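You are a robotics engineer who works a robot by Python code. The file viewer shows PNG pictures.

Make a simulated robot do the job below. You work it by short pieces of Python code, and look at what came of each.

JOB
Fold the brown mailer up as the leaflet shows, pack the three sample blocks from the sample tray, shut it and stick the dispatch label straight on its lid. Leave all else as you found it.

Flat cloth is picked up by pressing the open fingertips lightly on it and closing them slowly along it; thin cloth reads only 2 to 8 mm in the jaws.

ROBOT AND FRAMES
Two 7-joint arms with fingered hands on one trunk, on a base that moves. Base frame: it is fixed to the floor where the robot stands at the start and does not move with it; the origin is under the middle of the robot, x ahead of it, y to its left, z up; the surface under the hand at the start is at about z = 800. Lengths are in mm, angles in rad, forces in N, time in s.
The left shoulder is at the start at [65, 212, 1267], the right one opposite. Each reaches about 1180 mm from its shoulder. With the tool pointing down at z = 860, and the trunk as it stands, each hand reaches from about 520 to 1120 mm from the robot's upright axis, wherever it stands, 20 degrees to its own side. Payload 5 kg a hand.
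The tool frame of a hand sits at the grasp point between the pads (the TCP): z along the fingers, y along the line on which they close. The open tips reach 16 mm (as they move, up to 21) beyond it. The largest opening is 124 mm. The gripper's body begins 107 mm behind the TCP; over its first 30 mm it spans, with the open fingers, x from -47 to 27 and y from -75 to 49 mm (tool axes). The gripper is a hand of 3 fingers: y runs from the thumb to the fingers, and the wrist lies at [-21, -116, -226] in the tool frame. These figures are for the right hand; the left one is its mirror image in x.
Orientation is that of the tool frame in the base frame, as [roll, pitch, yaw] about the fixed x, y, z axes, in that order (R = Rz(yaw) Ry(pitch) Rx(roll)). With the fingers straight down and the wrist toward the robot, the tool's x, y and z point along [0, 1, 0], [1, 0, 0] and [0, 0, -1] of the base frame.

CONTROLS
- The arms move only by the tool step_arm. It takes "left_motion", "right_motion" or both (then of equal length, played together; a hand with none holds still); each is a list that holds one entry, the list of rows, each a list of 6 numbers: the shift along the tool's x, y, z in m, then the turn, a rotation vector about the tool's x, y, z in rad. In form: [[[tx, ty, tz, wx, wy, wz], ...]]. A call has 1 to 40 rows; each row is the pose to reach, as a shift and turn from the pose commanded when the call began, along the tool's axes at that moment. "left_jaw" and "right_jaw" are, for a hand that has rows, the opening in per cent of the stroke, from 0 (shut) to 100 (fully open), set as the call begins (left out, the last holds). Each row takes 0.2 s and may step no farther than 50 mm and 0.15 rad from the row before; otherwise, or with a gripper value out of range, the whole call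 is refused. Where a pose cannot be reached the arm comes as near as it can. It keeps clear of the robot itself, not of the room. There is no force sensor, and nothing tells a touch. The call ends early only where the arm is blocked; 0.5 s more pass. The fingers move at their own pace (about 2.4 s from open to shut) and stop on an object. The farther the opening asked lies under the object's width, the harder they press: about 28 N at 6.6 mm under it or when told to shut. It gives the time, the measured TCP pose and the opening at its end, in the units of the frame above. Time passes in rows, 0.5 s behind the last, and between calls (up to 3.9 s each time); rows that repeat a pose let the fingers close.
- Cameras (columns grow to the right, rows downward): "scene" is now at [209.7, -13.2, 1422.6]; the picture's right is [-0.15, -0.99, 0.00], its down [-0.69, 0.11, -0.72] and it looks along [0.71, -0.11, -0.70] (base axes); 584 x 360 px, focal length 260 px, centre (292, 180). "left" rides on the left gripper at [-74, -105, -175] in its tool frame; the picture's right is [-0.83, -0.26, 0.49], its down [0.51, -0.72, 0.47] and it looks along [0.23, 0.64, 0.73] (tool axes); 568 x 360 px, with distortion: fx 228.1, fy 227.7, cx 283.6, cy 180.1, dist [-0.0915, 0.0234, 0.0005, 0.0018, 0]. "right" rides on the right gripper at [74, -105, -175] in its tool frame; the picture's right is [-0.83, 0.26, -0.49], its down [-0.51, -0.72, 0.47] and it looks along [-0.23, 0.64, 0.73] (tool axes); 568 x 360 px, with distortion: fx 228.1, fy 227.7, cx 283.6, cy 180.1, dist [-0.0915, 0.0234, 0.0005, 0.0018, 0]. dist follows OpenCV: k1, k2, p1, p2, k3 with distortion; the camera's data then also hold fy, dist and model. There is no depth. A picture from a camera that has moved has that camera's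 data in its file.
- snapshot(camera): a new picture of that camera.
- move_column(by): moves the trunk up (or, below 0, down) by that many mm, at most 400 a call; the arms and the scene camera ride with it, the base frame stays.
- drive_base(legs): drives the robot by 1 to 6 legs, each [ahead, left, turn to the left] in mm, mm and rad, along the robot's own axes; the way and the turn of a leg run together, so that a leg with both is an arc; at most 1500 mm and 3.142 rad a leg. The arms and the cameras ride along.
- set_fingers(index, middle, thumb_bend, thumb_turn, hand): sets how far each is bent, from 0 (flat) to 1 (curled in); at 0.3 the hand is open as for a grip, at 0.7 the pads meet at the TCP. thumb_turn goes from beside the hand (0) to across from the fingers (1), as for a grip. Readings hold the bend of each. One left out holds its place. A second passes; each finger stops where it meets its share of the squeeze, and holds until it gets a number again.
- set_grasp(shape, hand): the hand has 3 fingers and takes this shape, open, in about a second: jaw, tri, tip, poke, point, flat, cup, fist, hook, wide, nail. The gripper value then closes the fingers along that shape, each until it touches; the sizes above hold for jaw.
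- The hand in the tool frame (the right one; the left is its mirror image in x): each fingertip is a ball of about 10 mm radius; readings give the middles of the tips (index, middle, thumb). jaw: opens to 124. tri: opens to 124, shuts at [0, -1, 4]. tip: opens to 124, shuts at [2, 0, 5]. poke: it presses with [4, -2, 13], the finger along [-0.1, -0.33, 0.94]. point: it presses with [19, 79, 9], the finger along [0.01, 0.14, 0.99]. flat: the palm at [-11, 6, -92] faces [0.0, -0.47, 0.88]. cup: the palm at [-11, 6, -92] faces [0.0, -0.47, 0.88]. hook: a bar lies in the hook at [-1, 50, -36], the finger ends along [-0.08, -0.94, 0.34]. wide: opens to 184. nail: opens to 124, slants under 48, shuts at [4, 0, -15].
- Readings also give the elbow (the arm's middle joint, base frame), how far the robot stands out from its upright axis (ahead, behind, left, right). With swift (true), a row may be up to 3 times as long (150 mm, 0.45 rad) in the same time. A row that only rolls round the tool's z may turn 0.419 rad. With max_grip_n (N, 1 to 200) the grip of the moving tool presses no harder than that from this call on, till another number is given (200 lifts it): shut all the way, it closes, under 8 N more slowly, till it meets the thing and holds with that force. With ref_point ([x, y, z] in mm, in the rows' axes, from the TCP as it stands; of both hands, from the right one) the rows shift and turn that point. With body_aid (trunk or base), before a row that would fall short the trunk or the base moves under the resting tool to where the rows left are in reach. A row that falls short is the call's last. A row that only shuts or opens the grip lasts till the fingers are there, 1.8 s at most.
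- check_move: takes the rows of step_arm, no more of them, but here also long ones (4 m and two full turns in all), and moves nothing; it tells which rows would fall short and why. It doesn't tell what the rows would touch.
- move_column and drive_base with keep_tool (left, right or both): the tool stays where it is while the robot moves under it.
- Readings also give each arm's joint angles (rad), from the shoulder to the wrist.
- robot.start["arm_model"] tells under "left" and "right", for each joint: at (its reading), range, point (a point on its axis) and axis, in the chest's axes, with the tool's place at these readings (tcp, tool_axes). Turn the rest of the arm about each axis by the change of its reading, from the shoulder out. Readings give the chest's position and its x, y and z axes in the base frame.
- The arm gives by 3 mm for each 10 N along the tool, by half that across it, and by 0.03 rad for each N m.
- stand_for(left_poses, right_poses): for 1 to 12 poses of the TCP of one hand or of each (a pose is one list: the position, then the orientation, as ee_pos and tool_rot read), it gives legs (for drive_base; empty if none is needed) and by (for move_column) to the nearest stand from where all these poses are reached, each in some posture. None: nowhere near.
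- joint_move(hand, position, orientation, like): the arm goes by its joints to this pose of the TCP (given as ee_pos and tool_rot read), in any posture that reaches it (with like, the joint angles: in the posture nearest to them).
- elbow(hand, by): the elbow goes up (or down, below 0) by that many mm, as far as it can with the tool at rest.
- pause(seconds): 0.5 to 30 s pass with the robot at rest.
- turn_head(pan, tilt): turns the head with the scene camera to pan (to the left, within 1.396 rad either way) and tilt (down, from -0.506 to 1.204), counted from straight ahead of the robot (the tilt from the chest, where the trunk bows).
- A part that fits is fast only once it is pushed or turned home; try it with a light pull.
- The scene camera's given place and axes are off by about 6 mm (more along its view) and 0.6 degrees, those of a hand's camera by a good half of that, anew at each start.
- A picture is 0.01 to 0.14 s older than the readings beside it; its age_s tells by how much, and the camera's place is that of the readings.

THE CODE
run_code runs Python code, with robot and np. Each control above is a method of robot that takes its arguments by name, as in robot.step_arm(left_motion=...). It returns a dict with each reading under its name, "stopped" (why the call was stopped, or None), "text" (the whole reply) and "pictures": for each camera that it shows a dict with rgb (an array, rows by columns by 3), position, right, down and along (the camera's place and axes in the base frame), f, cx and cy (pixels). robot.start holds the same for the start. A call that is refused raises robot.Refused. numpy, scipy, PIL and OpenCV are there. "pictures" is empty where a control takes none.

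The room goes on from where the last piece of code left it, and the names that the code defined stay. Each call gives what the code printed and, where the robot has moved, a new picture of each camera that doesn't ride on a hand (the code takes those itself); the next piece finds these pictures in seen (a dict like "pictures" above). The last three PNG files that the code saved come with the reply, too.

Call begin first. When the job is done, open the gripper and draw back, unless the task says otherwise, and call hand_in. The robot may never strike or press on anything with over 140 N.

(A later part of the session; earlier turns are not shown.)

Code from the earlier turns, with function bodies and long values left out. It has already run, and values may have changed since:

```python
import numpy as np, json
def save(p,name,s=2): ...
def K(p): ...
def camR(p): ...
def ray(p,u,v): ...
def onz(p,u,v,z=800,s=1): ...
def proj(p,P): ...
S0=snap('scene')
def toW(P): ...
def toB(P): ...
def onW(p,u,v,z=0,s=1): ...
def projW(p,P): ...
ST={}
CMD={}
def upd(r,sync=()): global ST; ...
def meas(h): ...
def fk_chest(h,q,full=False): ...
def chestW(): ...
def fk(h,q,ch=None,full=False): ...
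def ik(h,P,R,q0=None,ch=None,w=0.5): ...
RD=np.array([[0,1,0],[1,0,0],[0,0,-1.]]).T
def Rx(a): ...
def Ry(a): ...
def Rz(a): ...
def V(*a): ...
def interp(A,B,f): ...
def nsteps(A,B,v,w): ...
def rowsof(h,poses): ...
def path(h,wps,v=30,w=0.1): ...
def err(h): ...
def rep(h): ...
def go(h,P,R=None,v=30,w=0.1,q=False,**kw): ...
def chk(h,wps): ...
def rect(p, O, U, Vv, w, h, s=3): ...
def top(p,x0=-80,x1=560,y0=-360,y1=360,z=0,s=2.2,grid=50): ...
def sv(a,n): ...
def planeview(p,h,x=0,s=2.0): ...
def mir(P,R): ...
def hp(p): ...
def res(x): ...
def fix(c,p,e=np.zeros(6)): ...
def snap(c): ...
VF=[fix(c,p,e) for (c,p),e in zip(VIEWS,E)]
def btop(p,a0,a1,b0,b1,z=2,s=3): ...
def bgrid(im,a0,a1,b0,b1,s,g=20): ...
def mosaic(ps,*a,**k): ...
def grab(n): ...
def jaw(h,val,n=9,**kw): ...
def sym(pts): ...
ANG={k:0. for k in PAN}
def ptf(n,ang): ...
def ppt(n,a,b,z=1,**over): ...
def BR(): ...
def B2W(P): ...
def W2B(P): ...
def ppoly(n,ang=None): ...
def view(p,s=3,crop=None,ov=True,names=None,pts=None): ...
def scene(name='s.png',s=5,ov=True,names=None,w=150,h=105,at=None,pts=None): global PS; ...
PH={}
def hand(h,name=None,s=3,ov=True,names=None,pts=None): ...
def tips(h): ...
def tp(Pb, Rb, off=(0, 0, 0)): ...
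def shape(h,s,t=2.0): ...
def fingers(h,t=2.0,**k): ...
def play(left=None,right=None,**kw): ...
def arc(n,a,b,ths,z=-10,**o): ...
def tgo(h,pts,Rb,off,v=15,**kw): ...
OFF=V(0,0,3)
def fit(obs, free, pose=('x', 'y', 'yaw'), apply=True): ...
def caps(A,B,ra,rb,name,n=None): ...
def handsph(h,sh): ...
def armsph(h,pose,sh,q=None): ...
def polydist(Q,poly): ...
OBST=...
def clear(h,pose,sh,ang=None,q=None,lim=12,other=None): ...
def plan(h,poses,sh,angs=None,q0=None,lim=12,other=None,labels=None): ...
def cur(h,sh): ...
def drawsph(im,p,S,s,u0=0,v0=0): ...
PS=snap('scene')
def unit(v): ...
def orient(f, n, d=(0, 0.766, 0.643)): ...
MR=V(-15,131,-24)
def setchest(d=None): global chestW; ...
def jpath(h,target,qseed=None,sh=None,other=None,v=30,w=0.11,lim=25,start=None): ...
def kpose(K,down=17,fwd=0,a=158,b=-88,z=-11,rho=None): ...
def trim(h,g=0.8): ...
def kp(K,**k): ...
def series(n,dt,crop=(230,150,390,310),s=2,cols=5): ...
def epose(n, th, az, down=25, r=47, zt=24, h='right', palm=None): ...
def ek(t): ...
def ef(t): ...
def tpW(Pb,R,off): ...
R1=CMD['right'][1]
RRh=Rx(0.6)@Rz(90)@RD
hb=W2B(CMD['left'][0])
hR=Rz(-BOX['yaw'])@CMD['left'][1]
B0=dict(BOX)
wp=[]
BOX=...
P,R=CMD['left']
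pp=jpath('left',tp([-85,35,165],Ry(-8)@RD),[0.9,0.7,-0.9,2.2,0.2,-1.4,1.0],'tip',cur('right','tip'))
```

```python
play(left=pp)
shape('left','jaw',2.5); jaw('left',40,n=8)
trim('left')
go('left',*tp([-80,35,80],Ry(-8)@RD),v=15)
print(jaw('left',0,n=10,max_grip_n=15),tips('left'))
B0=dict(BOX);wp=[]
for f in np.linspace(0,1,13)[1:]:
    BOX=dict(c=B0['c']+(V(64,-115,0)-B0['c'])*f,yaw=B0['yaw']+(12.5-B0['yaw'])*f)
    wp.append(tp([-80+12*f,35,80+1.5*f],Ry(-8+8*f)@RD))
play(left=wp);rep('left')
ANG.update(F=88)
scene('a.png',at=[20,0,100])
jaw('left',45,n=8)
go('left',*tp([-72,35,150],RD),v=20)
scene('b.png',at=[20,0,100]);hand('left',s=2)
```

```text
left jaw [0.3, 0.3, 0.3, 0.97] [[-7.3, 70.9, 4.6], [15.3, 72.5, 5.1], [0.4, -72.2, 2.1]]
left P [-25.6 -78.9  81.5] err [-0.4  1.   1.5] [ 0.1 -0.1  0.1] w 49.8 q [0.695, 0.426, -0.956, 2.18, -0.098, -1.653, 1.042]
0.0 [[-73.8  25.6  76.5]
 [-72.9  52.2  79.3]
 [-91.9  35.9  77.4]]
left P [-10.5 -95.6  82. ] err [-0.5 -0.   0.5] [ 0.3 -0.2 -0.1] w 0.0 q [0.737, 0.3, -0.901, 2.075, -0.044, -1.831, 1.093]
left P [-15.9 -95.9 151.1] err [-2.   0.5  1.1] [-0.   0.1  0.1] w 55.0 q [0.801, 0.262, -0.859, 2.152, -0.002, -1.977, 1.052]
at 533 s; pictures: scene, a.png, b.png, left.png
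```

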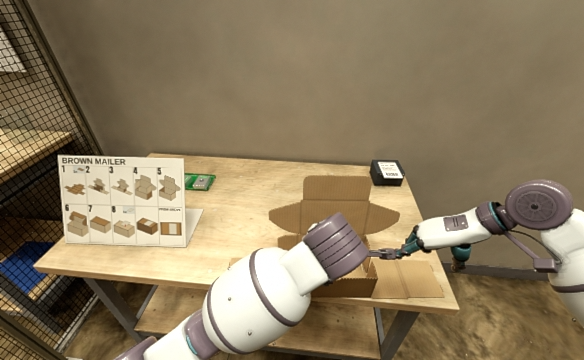

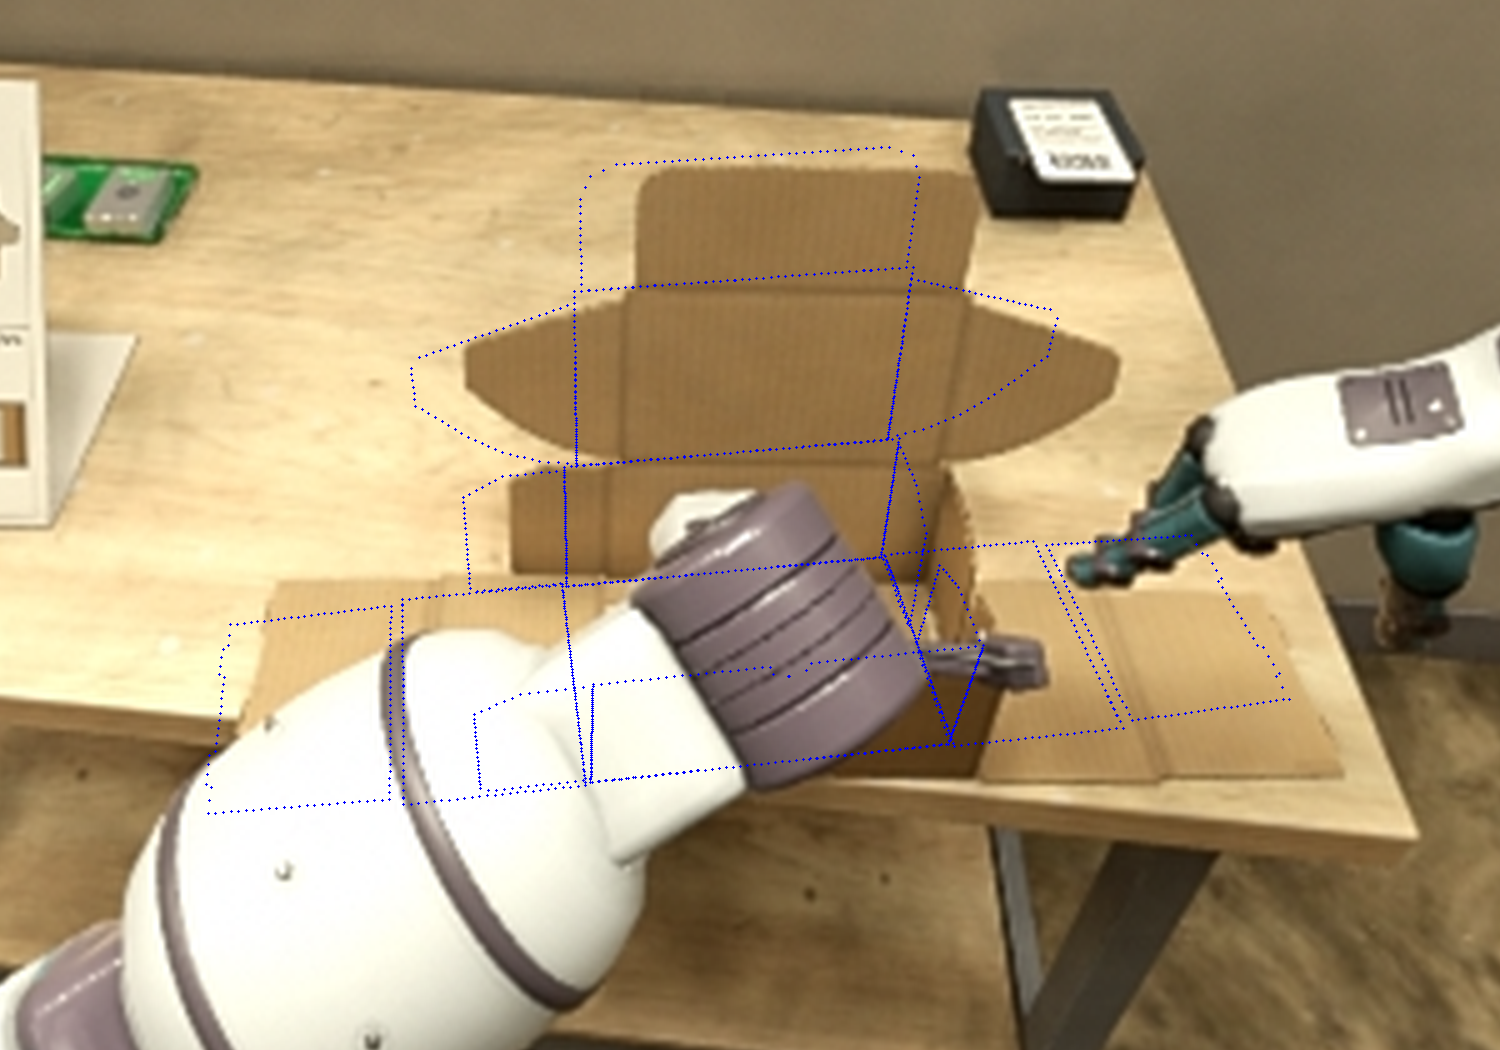

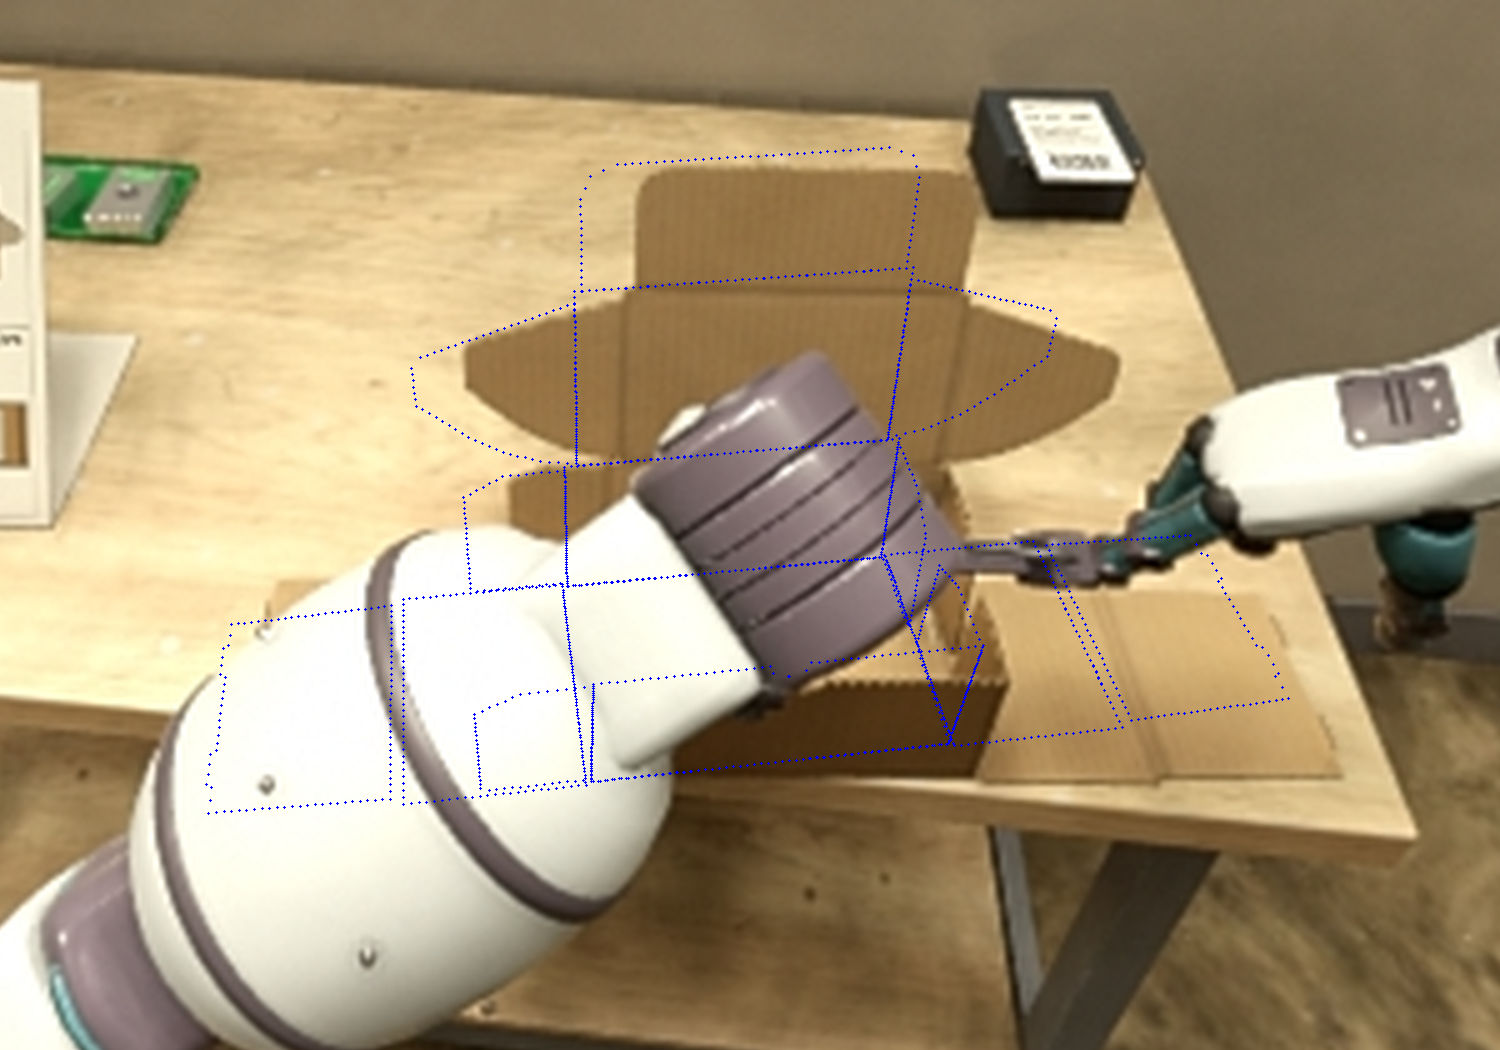

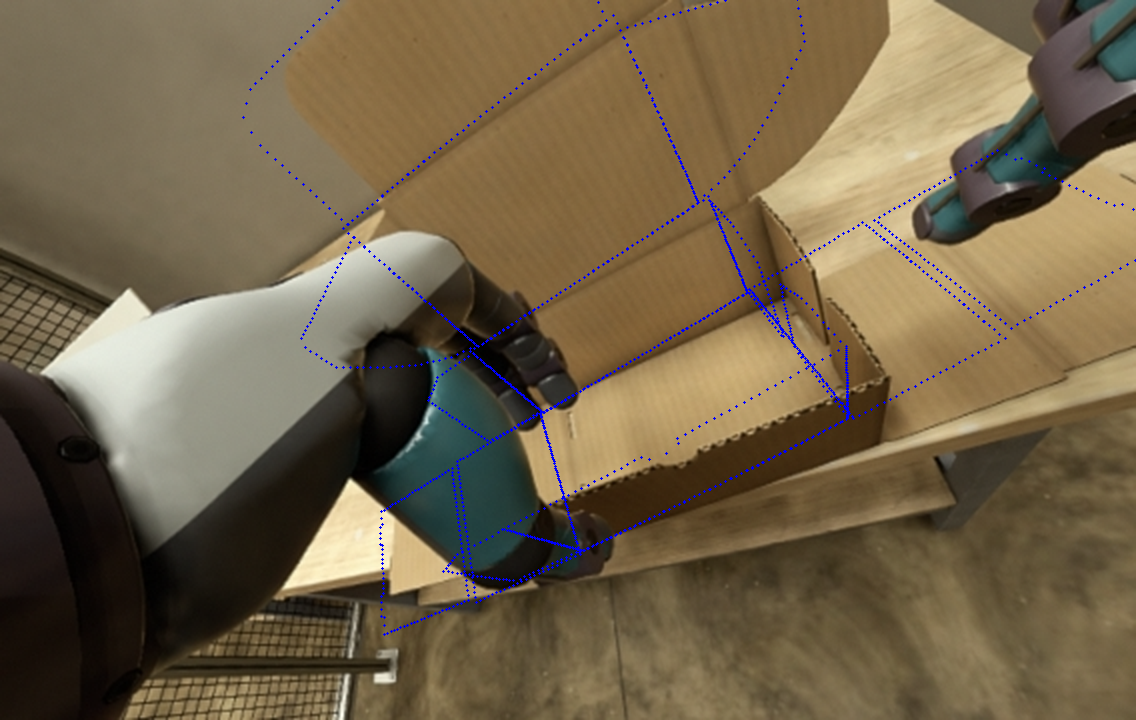

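```python
fit([(PS,None,[('Ir',-61,-319,1342,777),('Sr',-68,-211,1160,784),('base',-66.5,-107,979,777),('F',-169,-105,1007,684),('L',300,97.5,626,291),('L',300,-97.5,969,293),('K',170,-105,946,466),('Il',61,319,277,580)]),
     (PH['left'],2,[('Sr',-68,-211,1065,380),('base',-66.5,-107,881,442),('F',-169,-105,888,377),('K',170,-105,758,196),('Wr',227,-191,890,35),('eFr',-152,-167.5,828,298),('eKr',152,-167.5,815,270),('eKr',72,-167.5,827,345)])],['F','K','L','eFr','eKr'])
go('right',CMD['right'][0]+V(0,-60,0),q=True)
go('left',*tp([-100,130,190],Ry(-15)@Rz(-20)@RD))
fingers('left',t=2,index=0,middle=0,thumb_bend=0,thumb_turn=0)
def ek(t): return epose('eKl',t,np.interp(t,[0,130],[-3,-12]),down=18,r=46,zt=22)
def ef(t): return epose('eFl',t,18,down=18,r=46,zt=22)
TH=[-25,0,30,60,90,115,135]
q=plan('left',[ek(t) for t in TH],'flatL',[{'eKl':max(t,0)} for t in TH],labels=TH,q0=np.array([0.8,0.5,-0.3,1.2,1.8,-1.7,0.1]),lim=30)
R1=ek(0)[1]
pp=jpath('left',tpW([-10,225,110],R1,MR*V(-1,1,1)),q,'flatL',cur('right','tip'))
```

```text
res px [ 0.2  0.1 -0.5  0.4 -1.1  0.6  0.1  0.1 -0.8  0.   0.6  0.6  0.7  0.3 -0.4  0.   0.2 -0.8 -0.2  0.1 -0.2  0.3  0.2 -0.1 -0.3 -1.3 -0.2 -0.7 -0.4
  0.   1.   0.7]
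BOX {'c': array([  57.5, -131.4,    0. ]), 'yaw': np.float64(5.1)} {'F': np.float64(87.5), 'K': np.float64(85.3), 'L': np.float64(-0.1), 'eFr': np.float64(88.0), 'eKr': np.float64(86.3)}
left P [-54.4 -12.1 191.3] err [-0.8 -1.4  1.3] [ 0.  -0.  -0.1] w 55.0 q [0.744, 0.653, -0.848, 2.459, 0.126, -1.578, 0.801]
left [0.1, 0.08, 0.01, 0.76] [[-15.8, 103.9, -15.1], [15.3, 118.4, -13.6], [-37.5, -98.2, -12.9]]
-25 e0 [ 0.8  0.4 -0.3  1.2  1.8 -1.7  0. ] el [-314.  338.  163.] leaflet/wrist:-38 leaflet/fore:-23 eKl/idx3:12 table/mid3:13 eKl/mid3:17 Sl/mid3:25
0 e0 [ 0.7  0.5 -0.3  1.2  1.8 -1.7  0. ] el [-334.  349.  158.] leaflet/wrist:-46 leaflet/fore:-18 eKl/idx3:-7 eKl/mid3:-1 Sl/mid3:13 table/mid3:13 leaflet/flange:24
30 e0 [ 0.7  0.5 -0.3  1.3  1.8 -1.7  0. ] el [-347.  356.  154.] leaflet/wrist:-44 leaflet/fore:-5 eKl/idx3:-3 eKl/mid3:-1 Sl/mid3:11 table/mid3:13 leaflet/flange:26 Rl/mid2:27 Il/mid2:29
60 e0 [ 0.7  0.5 -0.3  1.3  1.8 -1.7  0.1] el [-356.  355.  150.] leaflet/wrist:-29 eKl/mid3:0 eKl/idx3:1 leaflet/fore:8 Sl/mid3:11 table/mid3:13 base/mid3:27
90 e0 [ 0.7  0.5 -0.3  1.3  1.8 -1.7  0.1] el [-354.  347.  147.] leaflet/wrist:-7 eKl/mid3:1 eKl/idx3:5 Sl/mid3:11 base/mid3:13 table/mid3:13 leaflet/fore:21
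115 e0 [ 0.7  0.4 -0.4  1.3  1.8 -1.7  0.1] el [-342.  336.  146.] eKl/mid3:2 eKl/idx3:7 base/mid3:11 table/mid3:13 Sl/mid3:14 leaflet/wrist:15
135 e0 [ 0.7  0.4 -0.4  1.3  1.8 -1.7  0.1] el [-329.  325.  148.] eKl/mid3:2 eKl/idx3:7 base/mid3:11 table/mid3:13 Sl/mid3:18 K/mid2:24 K/idx2:27 leaflet/wrist:30
  8 / 18 [-81.  69.  76.] Sl/mid3:15 table/mid3:17
  10 / 18 [-87.  84.  84.] Sl/mid3:14 table/mid3:16
  14 / 18 [-85. 126. 122.] leaflet/wrist:18
  16 / 18 [-79. 155. 146.] leaflet/wrist:17
jpath 18 rows [ 0.7  0.7 -0.8  2.5  0.1 -1.6  0.8] -> [ 0.5  0.6 -0.1  1.6  1.9 -1.7  0.2]
at 542 s; pictures: scene
```

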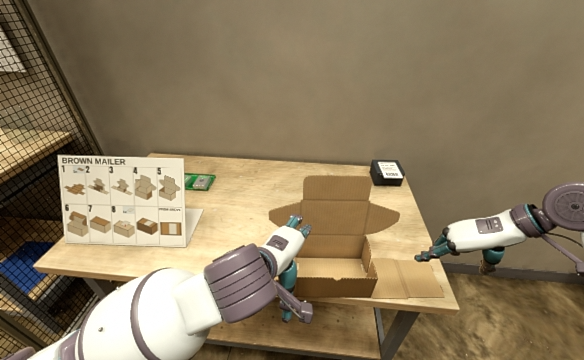

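```python
def tri(obs):
    A=np.zeros((3,3));b=np.zeros(3)
    for p,u,v,s in obs:
        w=ray(p,(u+.5)/s-.5,(v+.5)/s-.5);M=np.eye(3)-np.outer(w,w);A+=M;b+=M@p['position']
    return toW(np.linalg.solve(A,b))
print(tri([(fix('scene',S0),640,150,3),(VF[15],184,0,1)][:1]+[(fix('scene',seen['scene']),184.5,156.5,1)]))
OBST.pop('leaflet')
LP=np.array([[120+0.42*z+dx-0.08*(y-345),y,z] for z in range(0,291,10) for y in range(343,790,15) for dx in np.linspace(0,max(0,170-0.6*z),6)])
_clear=clear
def clear(h,pose,sh,ang=None,q=None,lim=12,other=None):
    s=_clear(h,pose,sh,ang,q,lim,other)
    P,r,nm=armsph(h,pose,sh,q)
    if P[:,1].max()>200:
        D=np.linalg.norm(P[:,None]-LP,axis=2).min(1)-r
        if D.min()<45: s+=f' LEAFLET/{nm[D.argmin()]}:{D.min():.0f}'
    return s
ML=MR*V(-1,1,1)
R1=ef(0)[1]
pp=jpath('left',tpW([-60,160,240],R1,ML),[0.3,0.6,-0.1,1.8,1.7,-1.4,0.2],'flatL',cur('right','tip'))
plan('left',[tpW([-42,150,25],R1,ML),tpW([-85,150,25],R1,ML)],'flatL',q0=np.array([0.3,0.6,-0.1,1.8,1.7,-1.4,0.2]))
play(left=pp);trim('left');print(ST['left_bend'])
play(left=path('left',[tpW([-35,150,150],R1,ML),tpW([-35,150,25],R1,ML)],v=20))
scene('a.png',at=[20,60,100])
```

```text
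[264.  359.1 265.3]
jpath 15 rows [ 0.7  0.7 -0.8  2.5  0.1 -1.6  0.8] -> [ 0.2  0.6  0.   2.2  1.7 -1.3  0.6]
0 e0 [ 0.2  0.5 -0.1  1.8  1.7 -1.3  0.2] el [-558.  364.  112.] eFl/idx2:6 eFl/mid2:10
1 e0 [ 0.1  0.5 -0.1  1.9  1.7 -1.2  0.2] el [-600.  368.  118.] eFl/mid3:6
[0.08, 0.0, 0.06, 0.06]
at 551 s; pictures: scene, a.png
```

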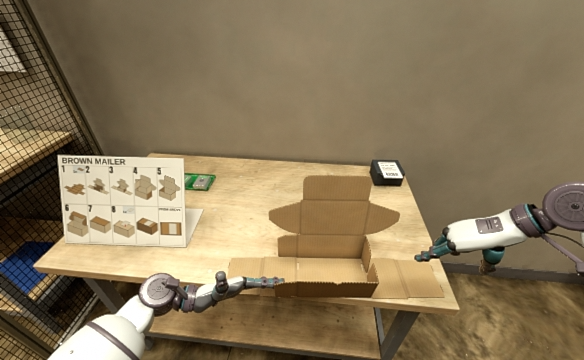

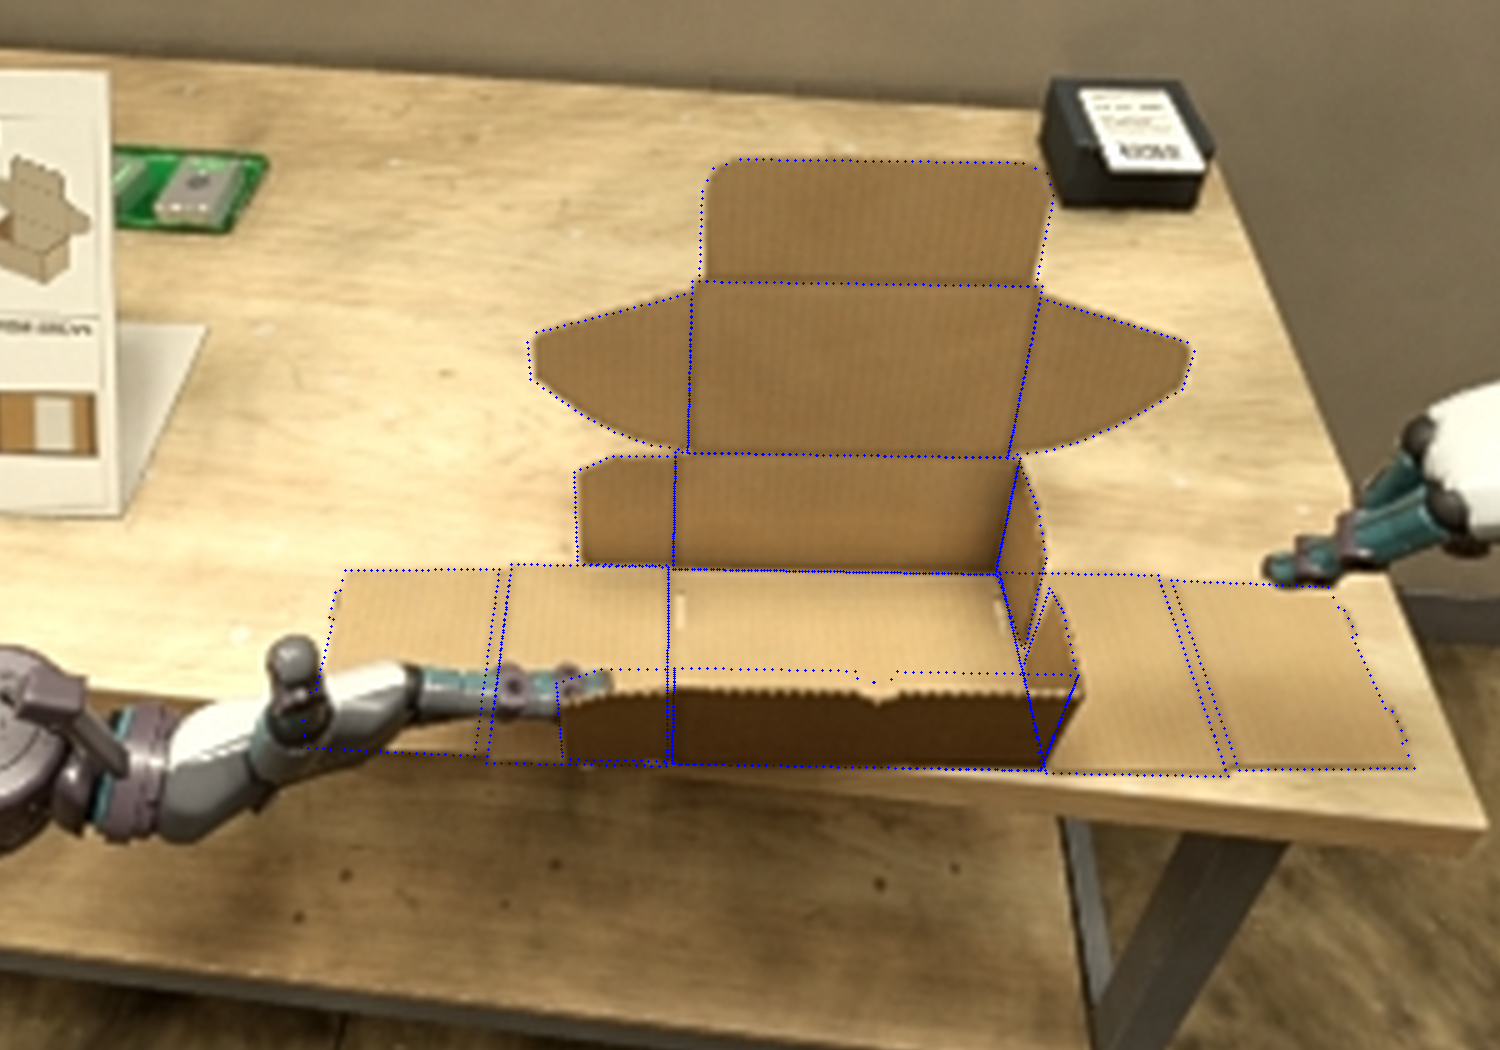

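```python
from scipy.ndimage import map_coordinates,gaussian_filter1d
def edgeang(p,n,A,B,lo,hi,key=None,sign=0):
    g=p['rgb'].astype(float).mean(2);th=np.arange(lo,hi,0.25);I=[]
    for t in th:
        R,tt=ptf(n,{**ANG,(key or n):t});P=np.array([V(*A,1)+(V(*B,1)-V(*A,1))*f for f in np.linspace(0,1,40)])@R.T+tt
        uv=projW(p,B2W(P));I.append(map_coordinates(g,[uv[:,1],uv[:,0]],order=1).mean())
    d=np.gradient(gaussian_filter1d(np.array(I),3));d=abs(d) if sign==0 else d*sign
    return th[d.argmax()]
def FK_():
    p=snap('scene');return edgeang(p,'F',(-169,-95),(-169,-20),70,105,sign=1),edgeang(p,'T',(380,-60),(380,60),70,105,key='K',sign=-1)
print(FK_());upd(robot.pause(seconds=20));print(FK_())
ANG['F']=80
play(left=path('left',[tpW([-35,190,30],R1,ML),tpW([-60,215,40],R1,ML),tpW([-130,190,60],R1,ML)],v=25))
Rh=Ry(-19)@RRh
hold=tp([5,-20,8],Rh,OFF)
plan('right',[tp([-10,-30,150],Rh,OFF),hold],'tip',other=cur('left','flatL'))
play(right=path('right',[tp([-20,-30,160],Rh,OFF),tp([5,-20,40],Rh,OFF)],v=25));trim('right')
go('right',*hold,v=6);print(tips('right'));print(FK_())
scene('a.png',at=[20,60,100])
```

```text
(np.float64(81.0), np.float64(85.0))
(np.float64(81.0), np.float64(85.0))
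0 e0 [ 0.8  0.6 -0.5  2.   1.2 -1.4 -1. ] el [-314. -534.  196.] 
1 e0 [ 0.7  0.5 -0.6  1.8  1.1 -1.2 -1.2] el [-347. -510.  160.] base/th3:-5 base/idx3:-4 table/th3:-3 table/idx3:-2 eKr/th3:5 Sr/th3:6 eFr/th3:6
right P [  62.5 -151.    13.6] err [-0.8 -0.1  2.8] [-0.2 -0.2 -0.1] w 115.0 q [0.702, 0.548, -0.602, 1.772, 1.114, -1.201, -1.171]
[[  4.7  48.4  10.8]
 [ -2.9 -23.8  71.5]
 [  5.8 -91.6  11.6]]
(np.float64(80.5), np.float64(85.0))
at 581 s; pictures: scene, a.png
```

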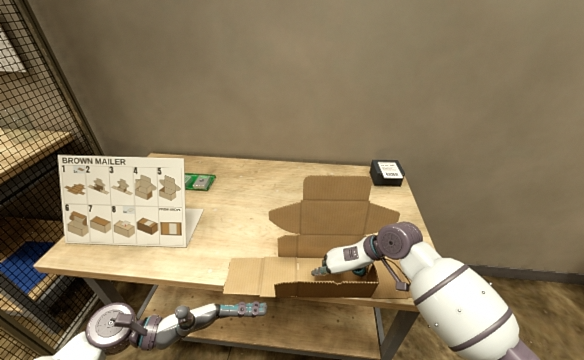

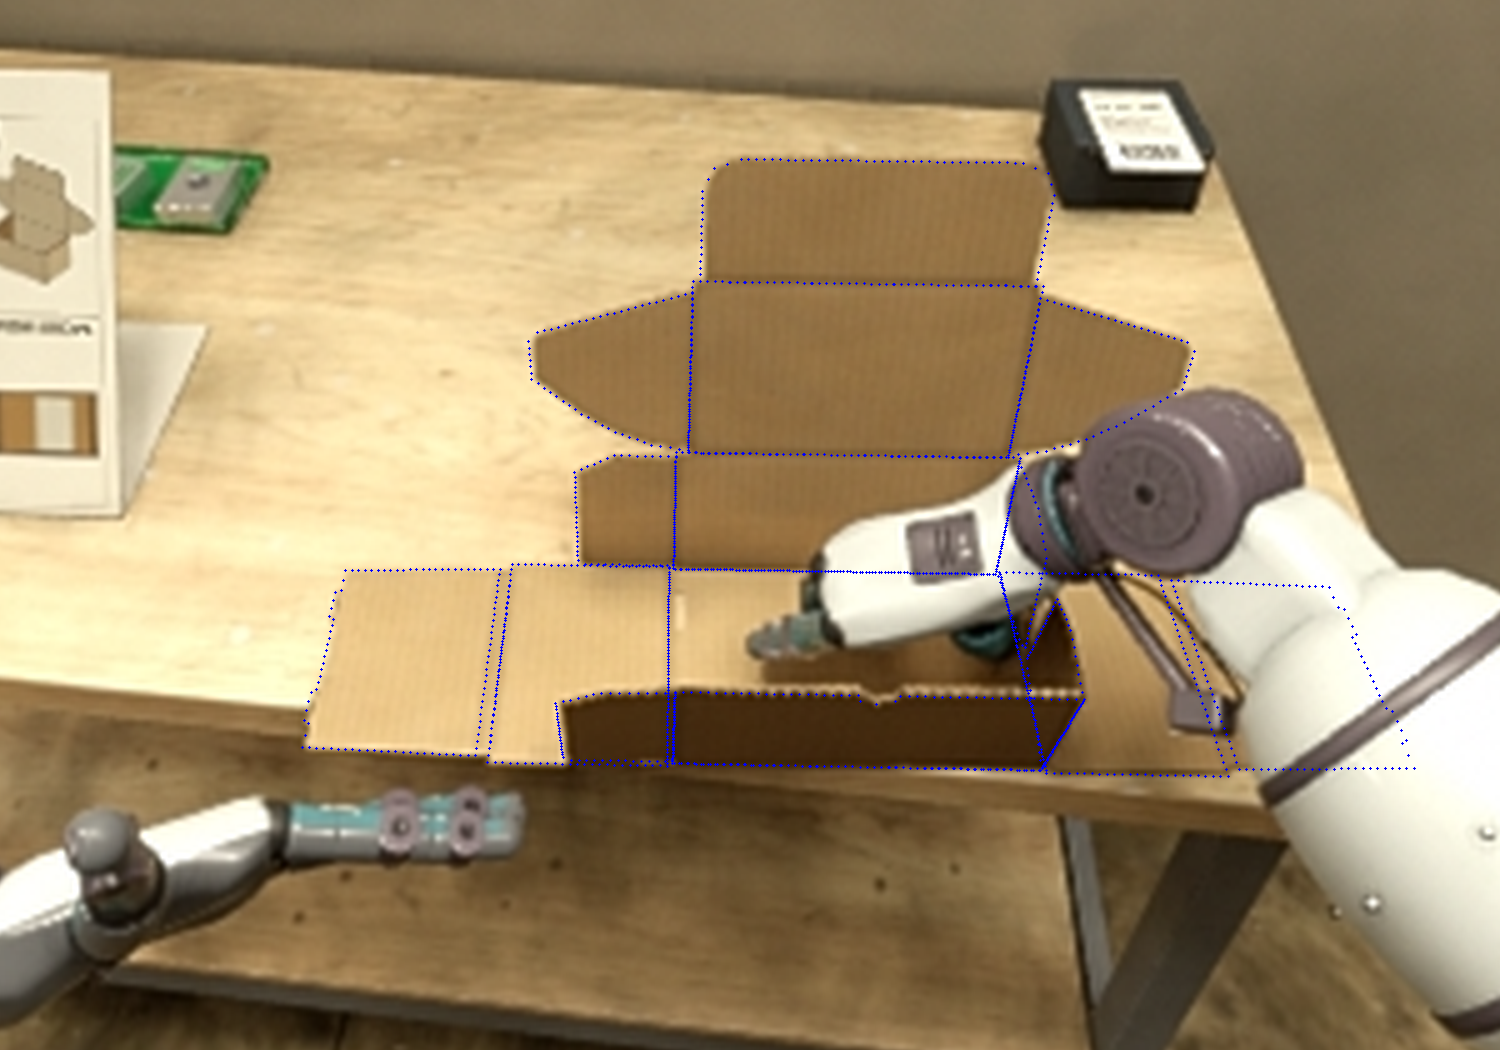

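```python
def fp(F): return tpW(ppt('F',-66.5-50,85,-11,F=F),R1,ML)
print(clear('left',fp(93),'flatL',{'F':93}))
play(left=path('left',[tpW([-125,85,48],R1,ML),fp(72)],v=20))
for F in (82,88,94):
    play(left=path('left',[fp(F)],v=4));print('push',F,FK_())
upd(robot.pause(seconds=5));print('held',FK_())
play(left=path('left',[fp(60)],v=4));print('released',FK_())
for t in (1,2,5,10):
    upd(robot.pause(seconds=t));print(t,FK_())
```

```text
F/mid3:1 eFl/mid3:6 F/idx3:10
push 82 (np.float64(80.5), np.float64(85.0))
push 88 (np.float64(85.25), np.float64(85.0))
push 94 (np.float64(90.25), np.float64(84.75))
held (np.float64(87.75), np.float64(84.75))
released (np.float64(87.25), np.float64(84.75))
1 (np.float64(87.25), np.float64(84.75))
2 (np.float64(87.25), np.float64(84.75))
5 (np.float64(87.25), np.float64(84.75))
10 (np.float64(87.5), np.float64(84.75))
at 613 s; pictures: scene
```

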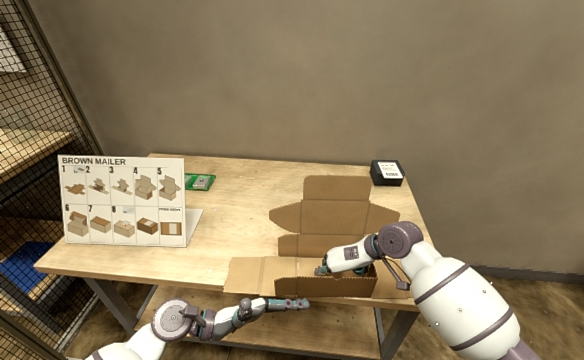

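```python
ANG.update(F=87.3,K=85)
def ek(t): return epose('eKl',t,np.interp(t,[0,130],[4,-8]),down=18,r=46,zt=20)
def ef(t): return epose('eFl',t,18,down=18,r=46,zt=20)
TH=[-22,0,30,60,90,115,138]
oth=cur('right','tip')
q=plan('left',[ef(t) for t in TH],'flatL',[{'eFl':max(t,0),'F':90} for t in TH],labels=TH,other=oth)
q=plan('left',[ek(t) for t in TH],'flatL',[{'eKl':max(t,0),'K':90,'eFl':90} for t in TH],labels=TH,q0=np.array([0.8,0.5,-0.3,1.2,1.8,-1.7,0.1]),other=oth)
```

```text
-22 e0 [ 0.1  0.7 -0.2  1.9  1.8 -1.1  0.1] el [-590.  427.  153.] 
0 e0 [ 0.1  0.7 -0.2  1.9  1.8 -1.1  0.1] el [-577.  427.  152.] eFl/mid3:1 eFl/idx3:9 Sl/mid3:12
30 e0 [ 0.2  0.6 -0.2  1.9  1.8 -1.1  0.1] el [-555.  422.  147.] eFl/mid3:1 eFl/idx3:8 Sl/mid3:9 table/mid3:11
60 e0 [ 0.2  0.6 -0.2  1.8  1.8 -1.1  0.2] el [-533.  412.  140.] eFl/mid3:1 eFl/idx3:6 Sl/mid3:9 table/mid3:11
90 e0 [ 0.3  0.6 -0.3  1.8  1.7 -1.1  0.2] el [-517.  400.  133.] eFl/mid3:1 eFl/idx3:2 Sl/mid3:9 base/mid3:11 table/mid3:11
115 e0 [ 0.3  0.6 -0.3  1.8  1.7 -1.1  0.2] el [-511.  390.  127.] eFl/idx3:-1 eFl/mid3:1 base/mid3:9 table/mid3:11 OTHER:idx3/mid3:35
138 e0 [ 0.3  0.6 -0.3  1.8  1.7 -1.   0.2] el [-512.  384.  123.] eFl/idx3:-4 eFl/mid3:1 base/mid3:9 table/mid3:11 OTHER:idx3/mid3:24
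-22 e0 [ 0.7  0.5 -0.3  1.3  1.8 -1.6  0.1] el [-354.  345.  145.] table/mid3:11 LEAFLET/wrist:20
0 e0 [ 0.6  0.5 -0.2  1.3  1.8 -1.6  0.1] el [-371.  353.  141.] eKl/idx3:-4 eKl/mid3:1 table/mid3:11 Sl/mid3:12 LEAFLET/wrist:34
30 e0 [ 0.6  0.5 -0.3  1.4  1.8 -1.6  0.1] el [-381.  359.  141.] eKl/idx3:-1 eKl/mid3:1 Sl/mid3:9 table/mid3:11 LEAFLET/wrist:43
60 e0 [ 0.6  0.5 -0.3  1.4  1.8 -1.6  0.1] el [-386.  359.  139.] eKl/mid3:1 eKl/idx3:2 Sl/mid3:9 table/mid3:11
90 e0 [ 0.6  0.5 -0.3  1.4  1.8 -1.6  0.1] el [-380.  351.  137.] eKl/mid3:1 eKl/idx3:5 Sl/mid3:9 base/mid3:11 table/mid3:11
115 e0 [ 0.6  0.5 -0.3  1.4  1.8 -1.6  0.1] el [-365.  339.  137.] eKl/mid3:1 eKl/idx3:5 base/mid3:9 table/mid3:11 OTHER:idx3/mid3:32
138 e0 [ 0.7  0.4 -0.4  1.3  1.8 -1.7  0.1] el [-348.  327.  139.] eKl/mid3:1 eKl/idx3:5 base/mid3:9 table/mid3:11 OTHER:idx3/mid3:20
at 613 s; pictures: none, as the robot has not moved
```

```python
def ef(t): return epose('eFl',t,18,down=18,r=46,zt=20,palm=V(-1,0,np.interp(t,[60,130],[0,0.28])))
play(left=path('left',[tpW([-110,151,25],R1,ML),ef(-22)],v=20));trim('left')
play(left=path('left',[ef(t) for t in list(range(-10,138,7))],v=8))
ANG['eFl']=135;scene('b.png',at=[20,60,100]);print(tips('left'),FK_())
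play(left=path('left',[ef(t) for t in range(130,59,-10)],v=8))
ANG['eFl']=92;scene('c.png',at=[20,60,100]);hand('right',s=2);print(FK_())
def ek(t): return epose('eKl',t,np.interp(t,[0,130],[10,-8]),down=18,r=46,zt=20)
R2=ek(0)[1]
wp=[tpW([0,188,24],R2,ML),tpW([87,188,24],R2,ML),tpW([87,151,24],R2,ML),ek(0)]
plan('left',wp,'flatL')
```

```text
[[ -34.2   81.3   54.9]
 [ -26.8   79.8   23.4]
 [-100.3  206.4  232.5]] (np.float64(79.25), np.float64(84.75))
(np.float64(79.5), np.float64(84.75))
0 e0 [ 0.4  0.7 -0.3  1.6  1.9 -1.3  0.1] el [-477.  427.  156.] Sl/mid3:12
1 e0 [ 0.6  0.6 -0.3  1.4  1.9 -1.4  0. ] el [-395.  398.  159.] 
2 e0 [ 0.6  0.6 -0.3  1.4  1.9 -1.4  0.1] el [-390.  383.  151.] eKl/idx2:-2 eKl/mid2:5
3 e0 [ 0.6  0.6 -0.3  1.4  1.9 -1.4  0.1] el [-398.  386.  150.] eKl/idx3:-10 eKl/mid3:-3 table/mid3:11 Sl/mid3:12
at 628 s; pictures: scene, b.png, c.png, right.png
```

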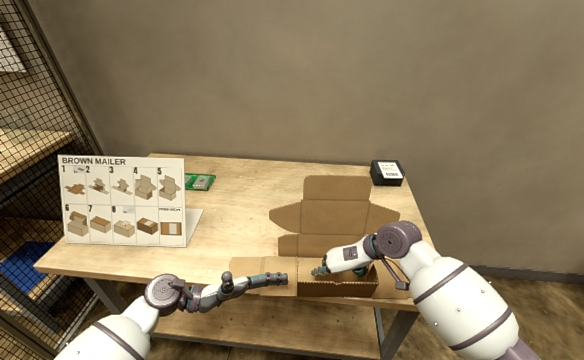

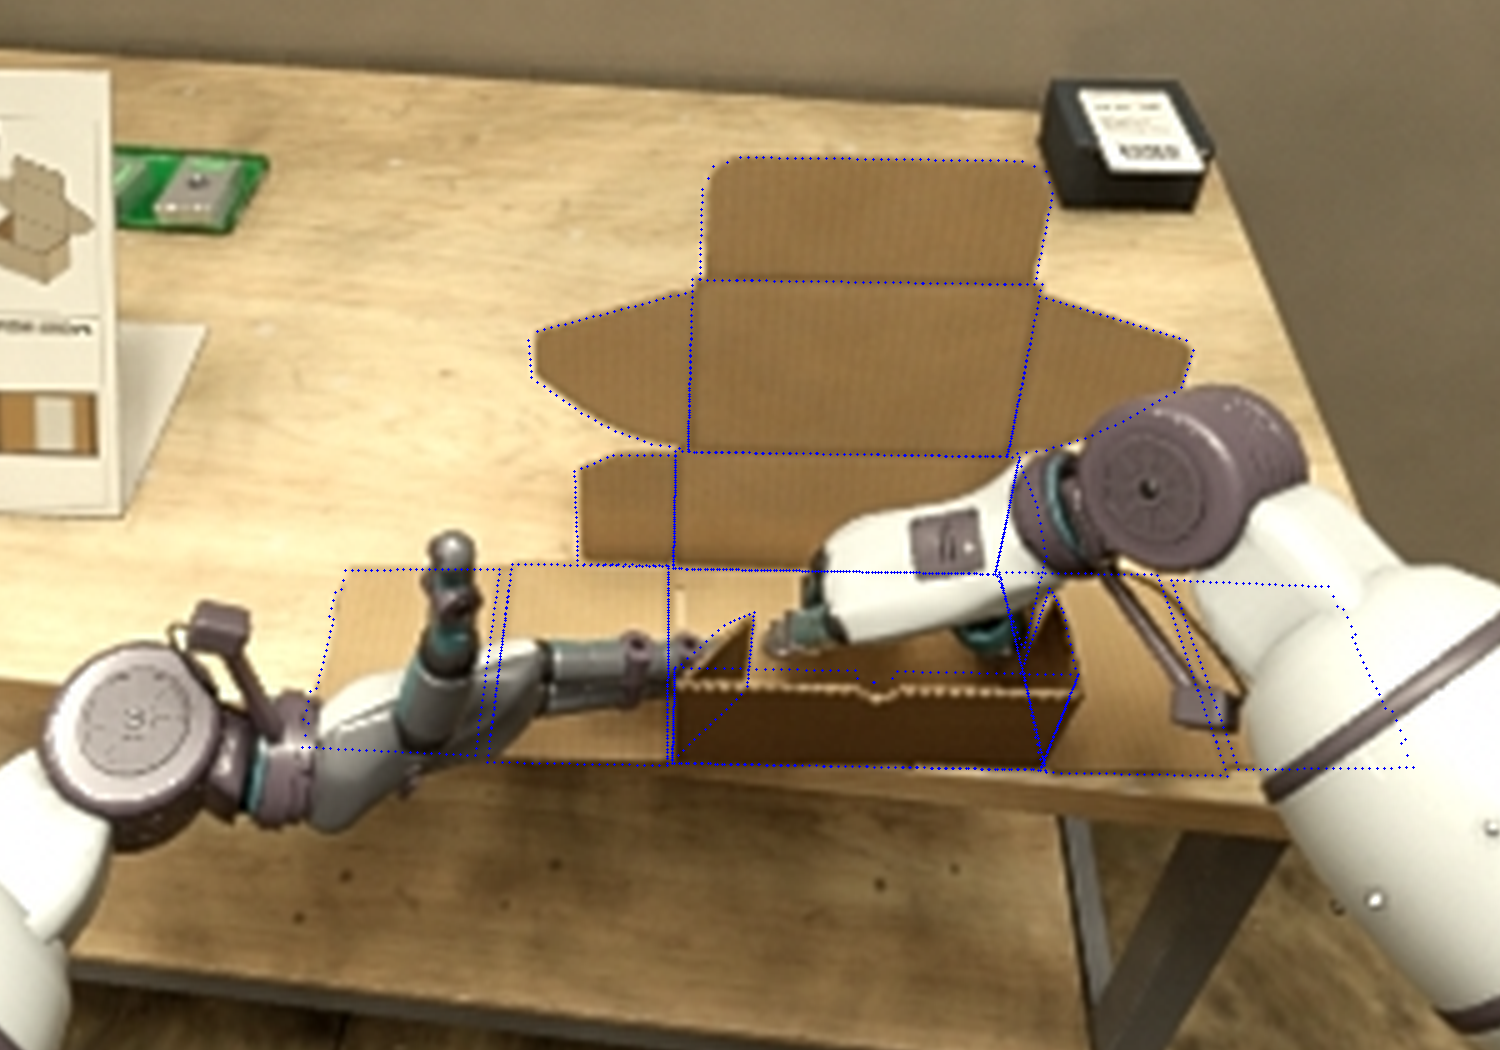

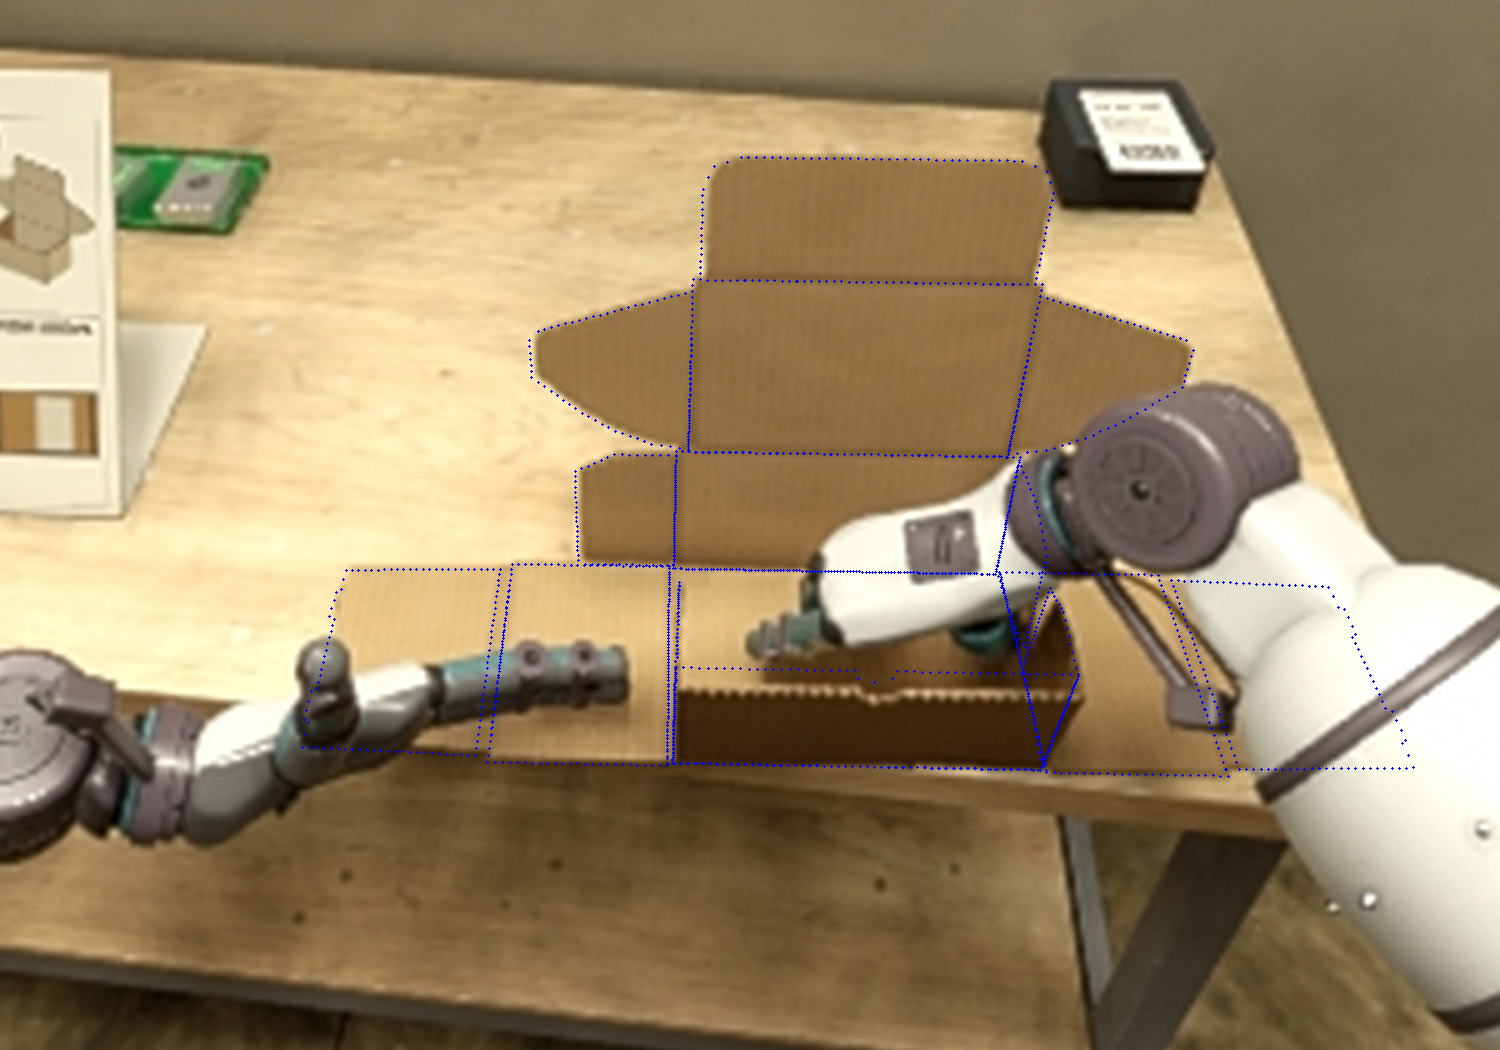

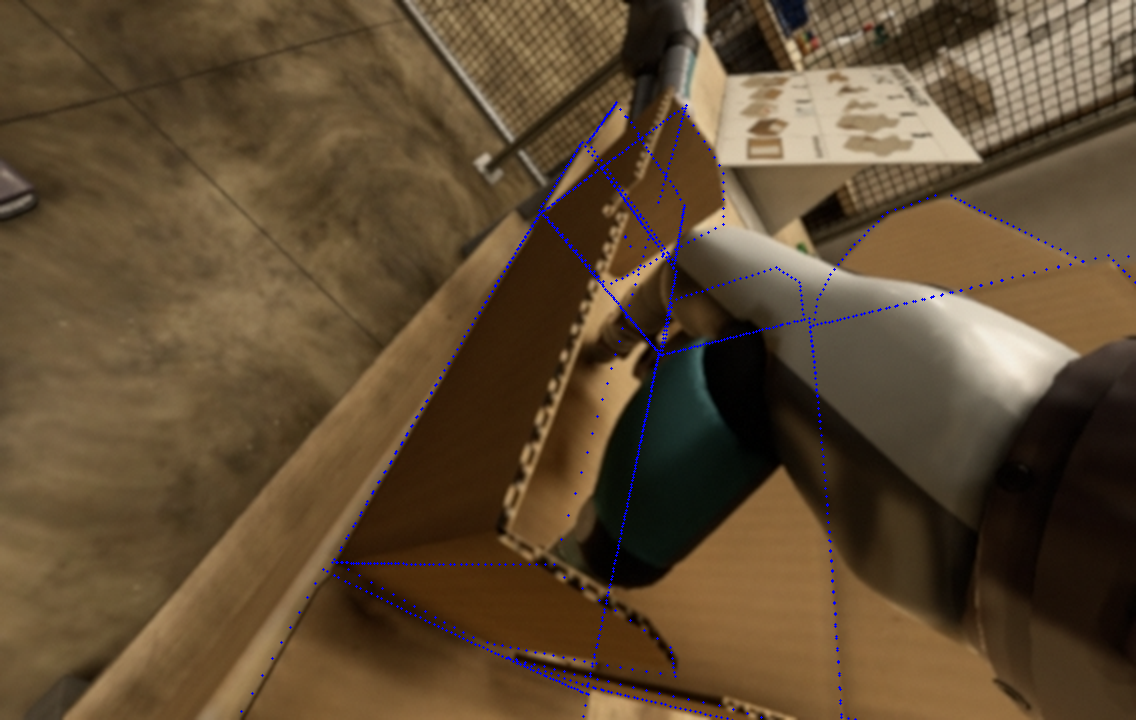

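```python
ANG['F']=79.5
wp=[tpW([0,188,24],R2,ML),tpW([92,188,24],R2,ML),tpW([92,151,24],R2,ML),ek(0)]
play(left=path('left',wp,v=15))
play(left=path('left',[ek(t) for t in list(range(7,141,7))],v=8))
ANG['eKl']=135;scene('b.png',at=[20,60,100]);print(tips('left'),FK_())
play(left=path('left',[ek(t) for t in range(130,59,-10)],v=8))
play(left=path('left',[tpW([10,200,40],R2,ML),tpW([-60,230,90],R1,ML)],v=20))
ANG['eKl']=92;scene('c.png',at=[20,60,100]);hand('left',s=2);print(FK_())
```

```text
[[ 32.9  80.7  59.6]
 [ 24.   80.7  20.1]
 [ -3.  228.5 229.7]] (np.float64(77.5), np.float64(77.25))
(np.float64(78.5), np.float64(80.0))
at 644 s; pictures: scene, b.png, c.png, left.png
```

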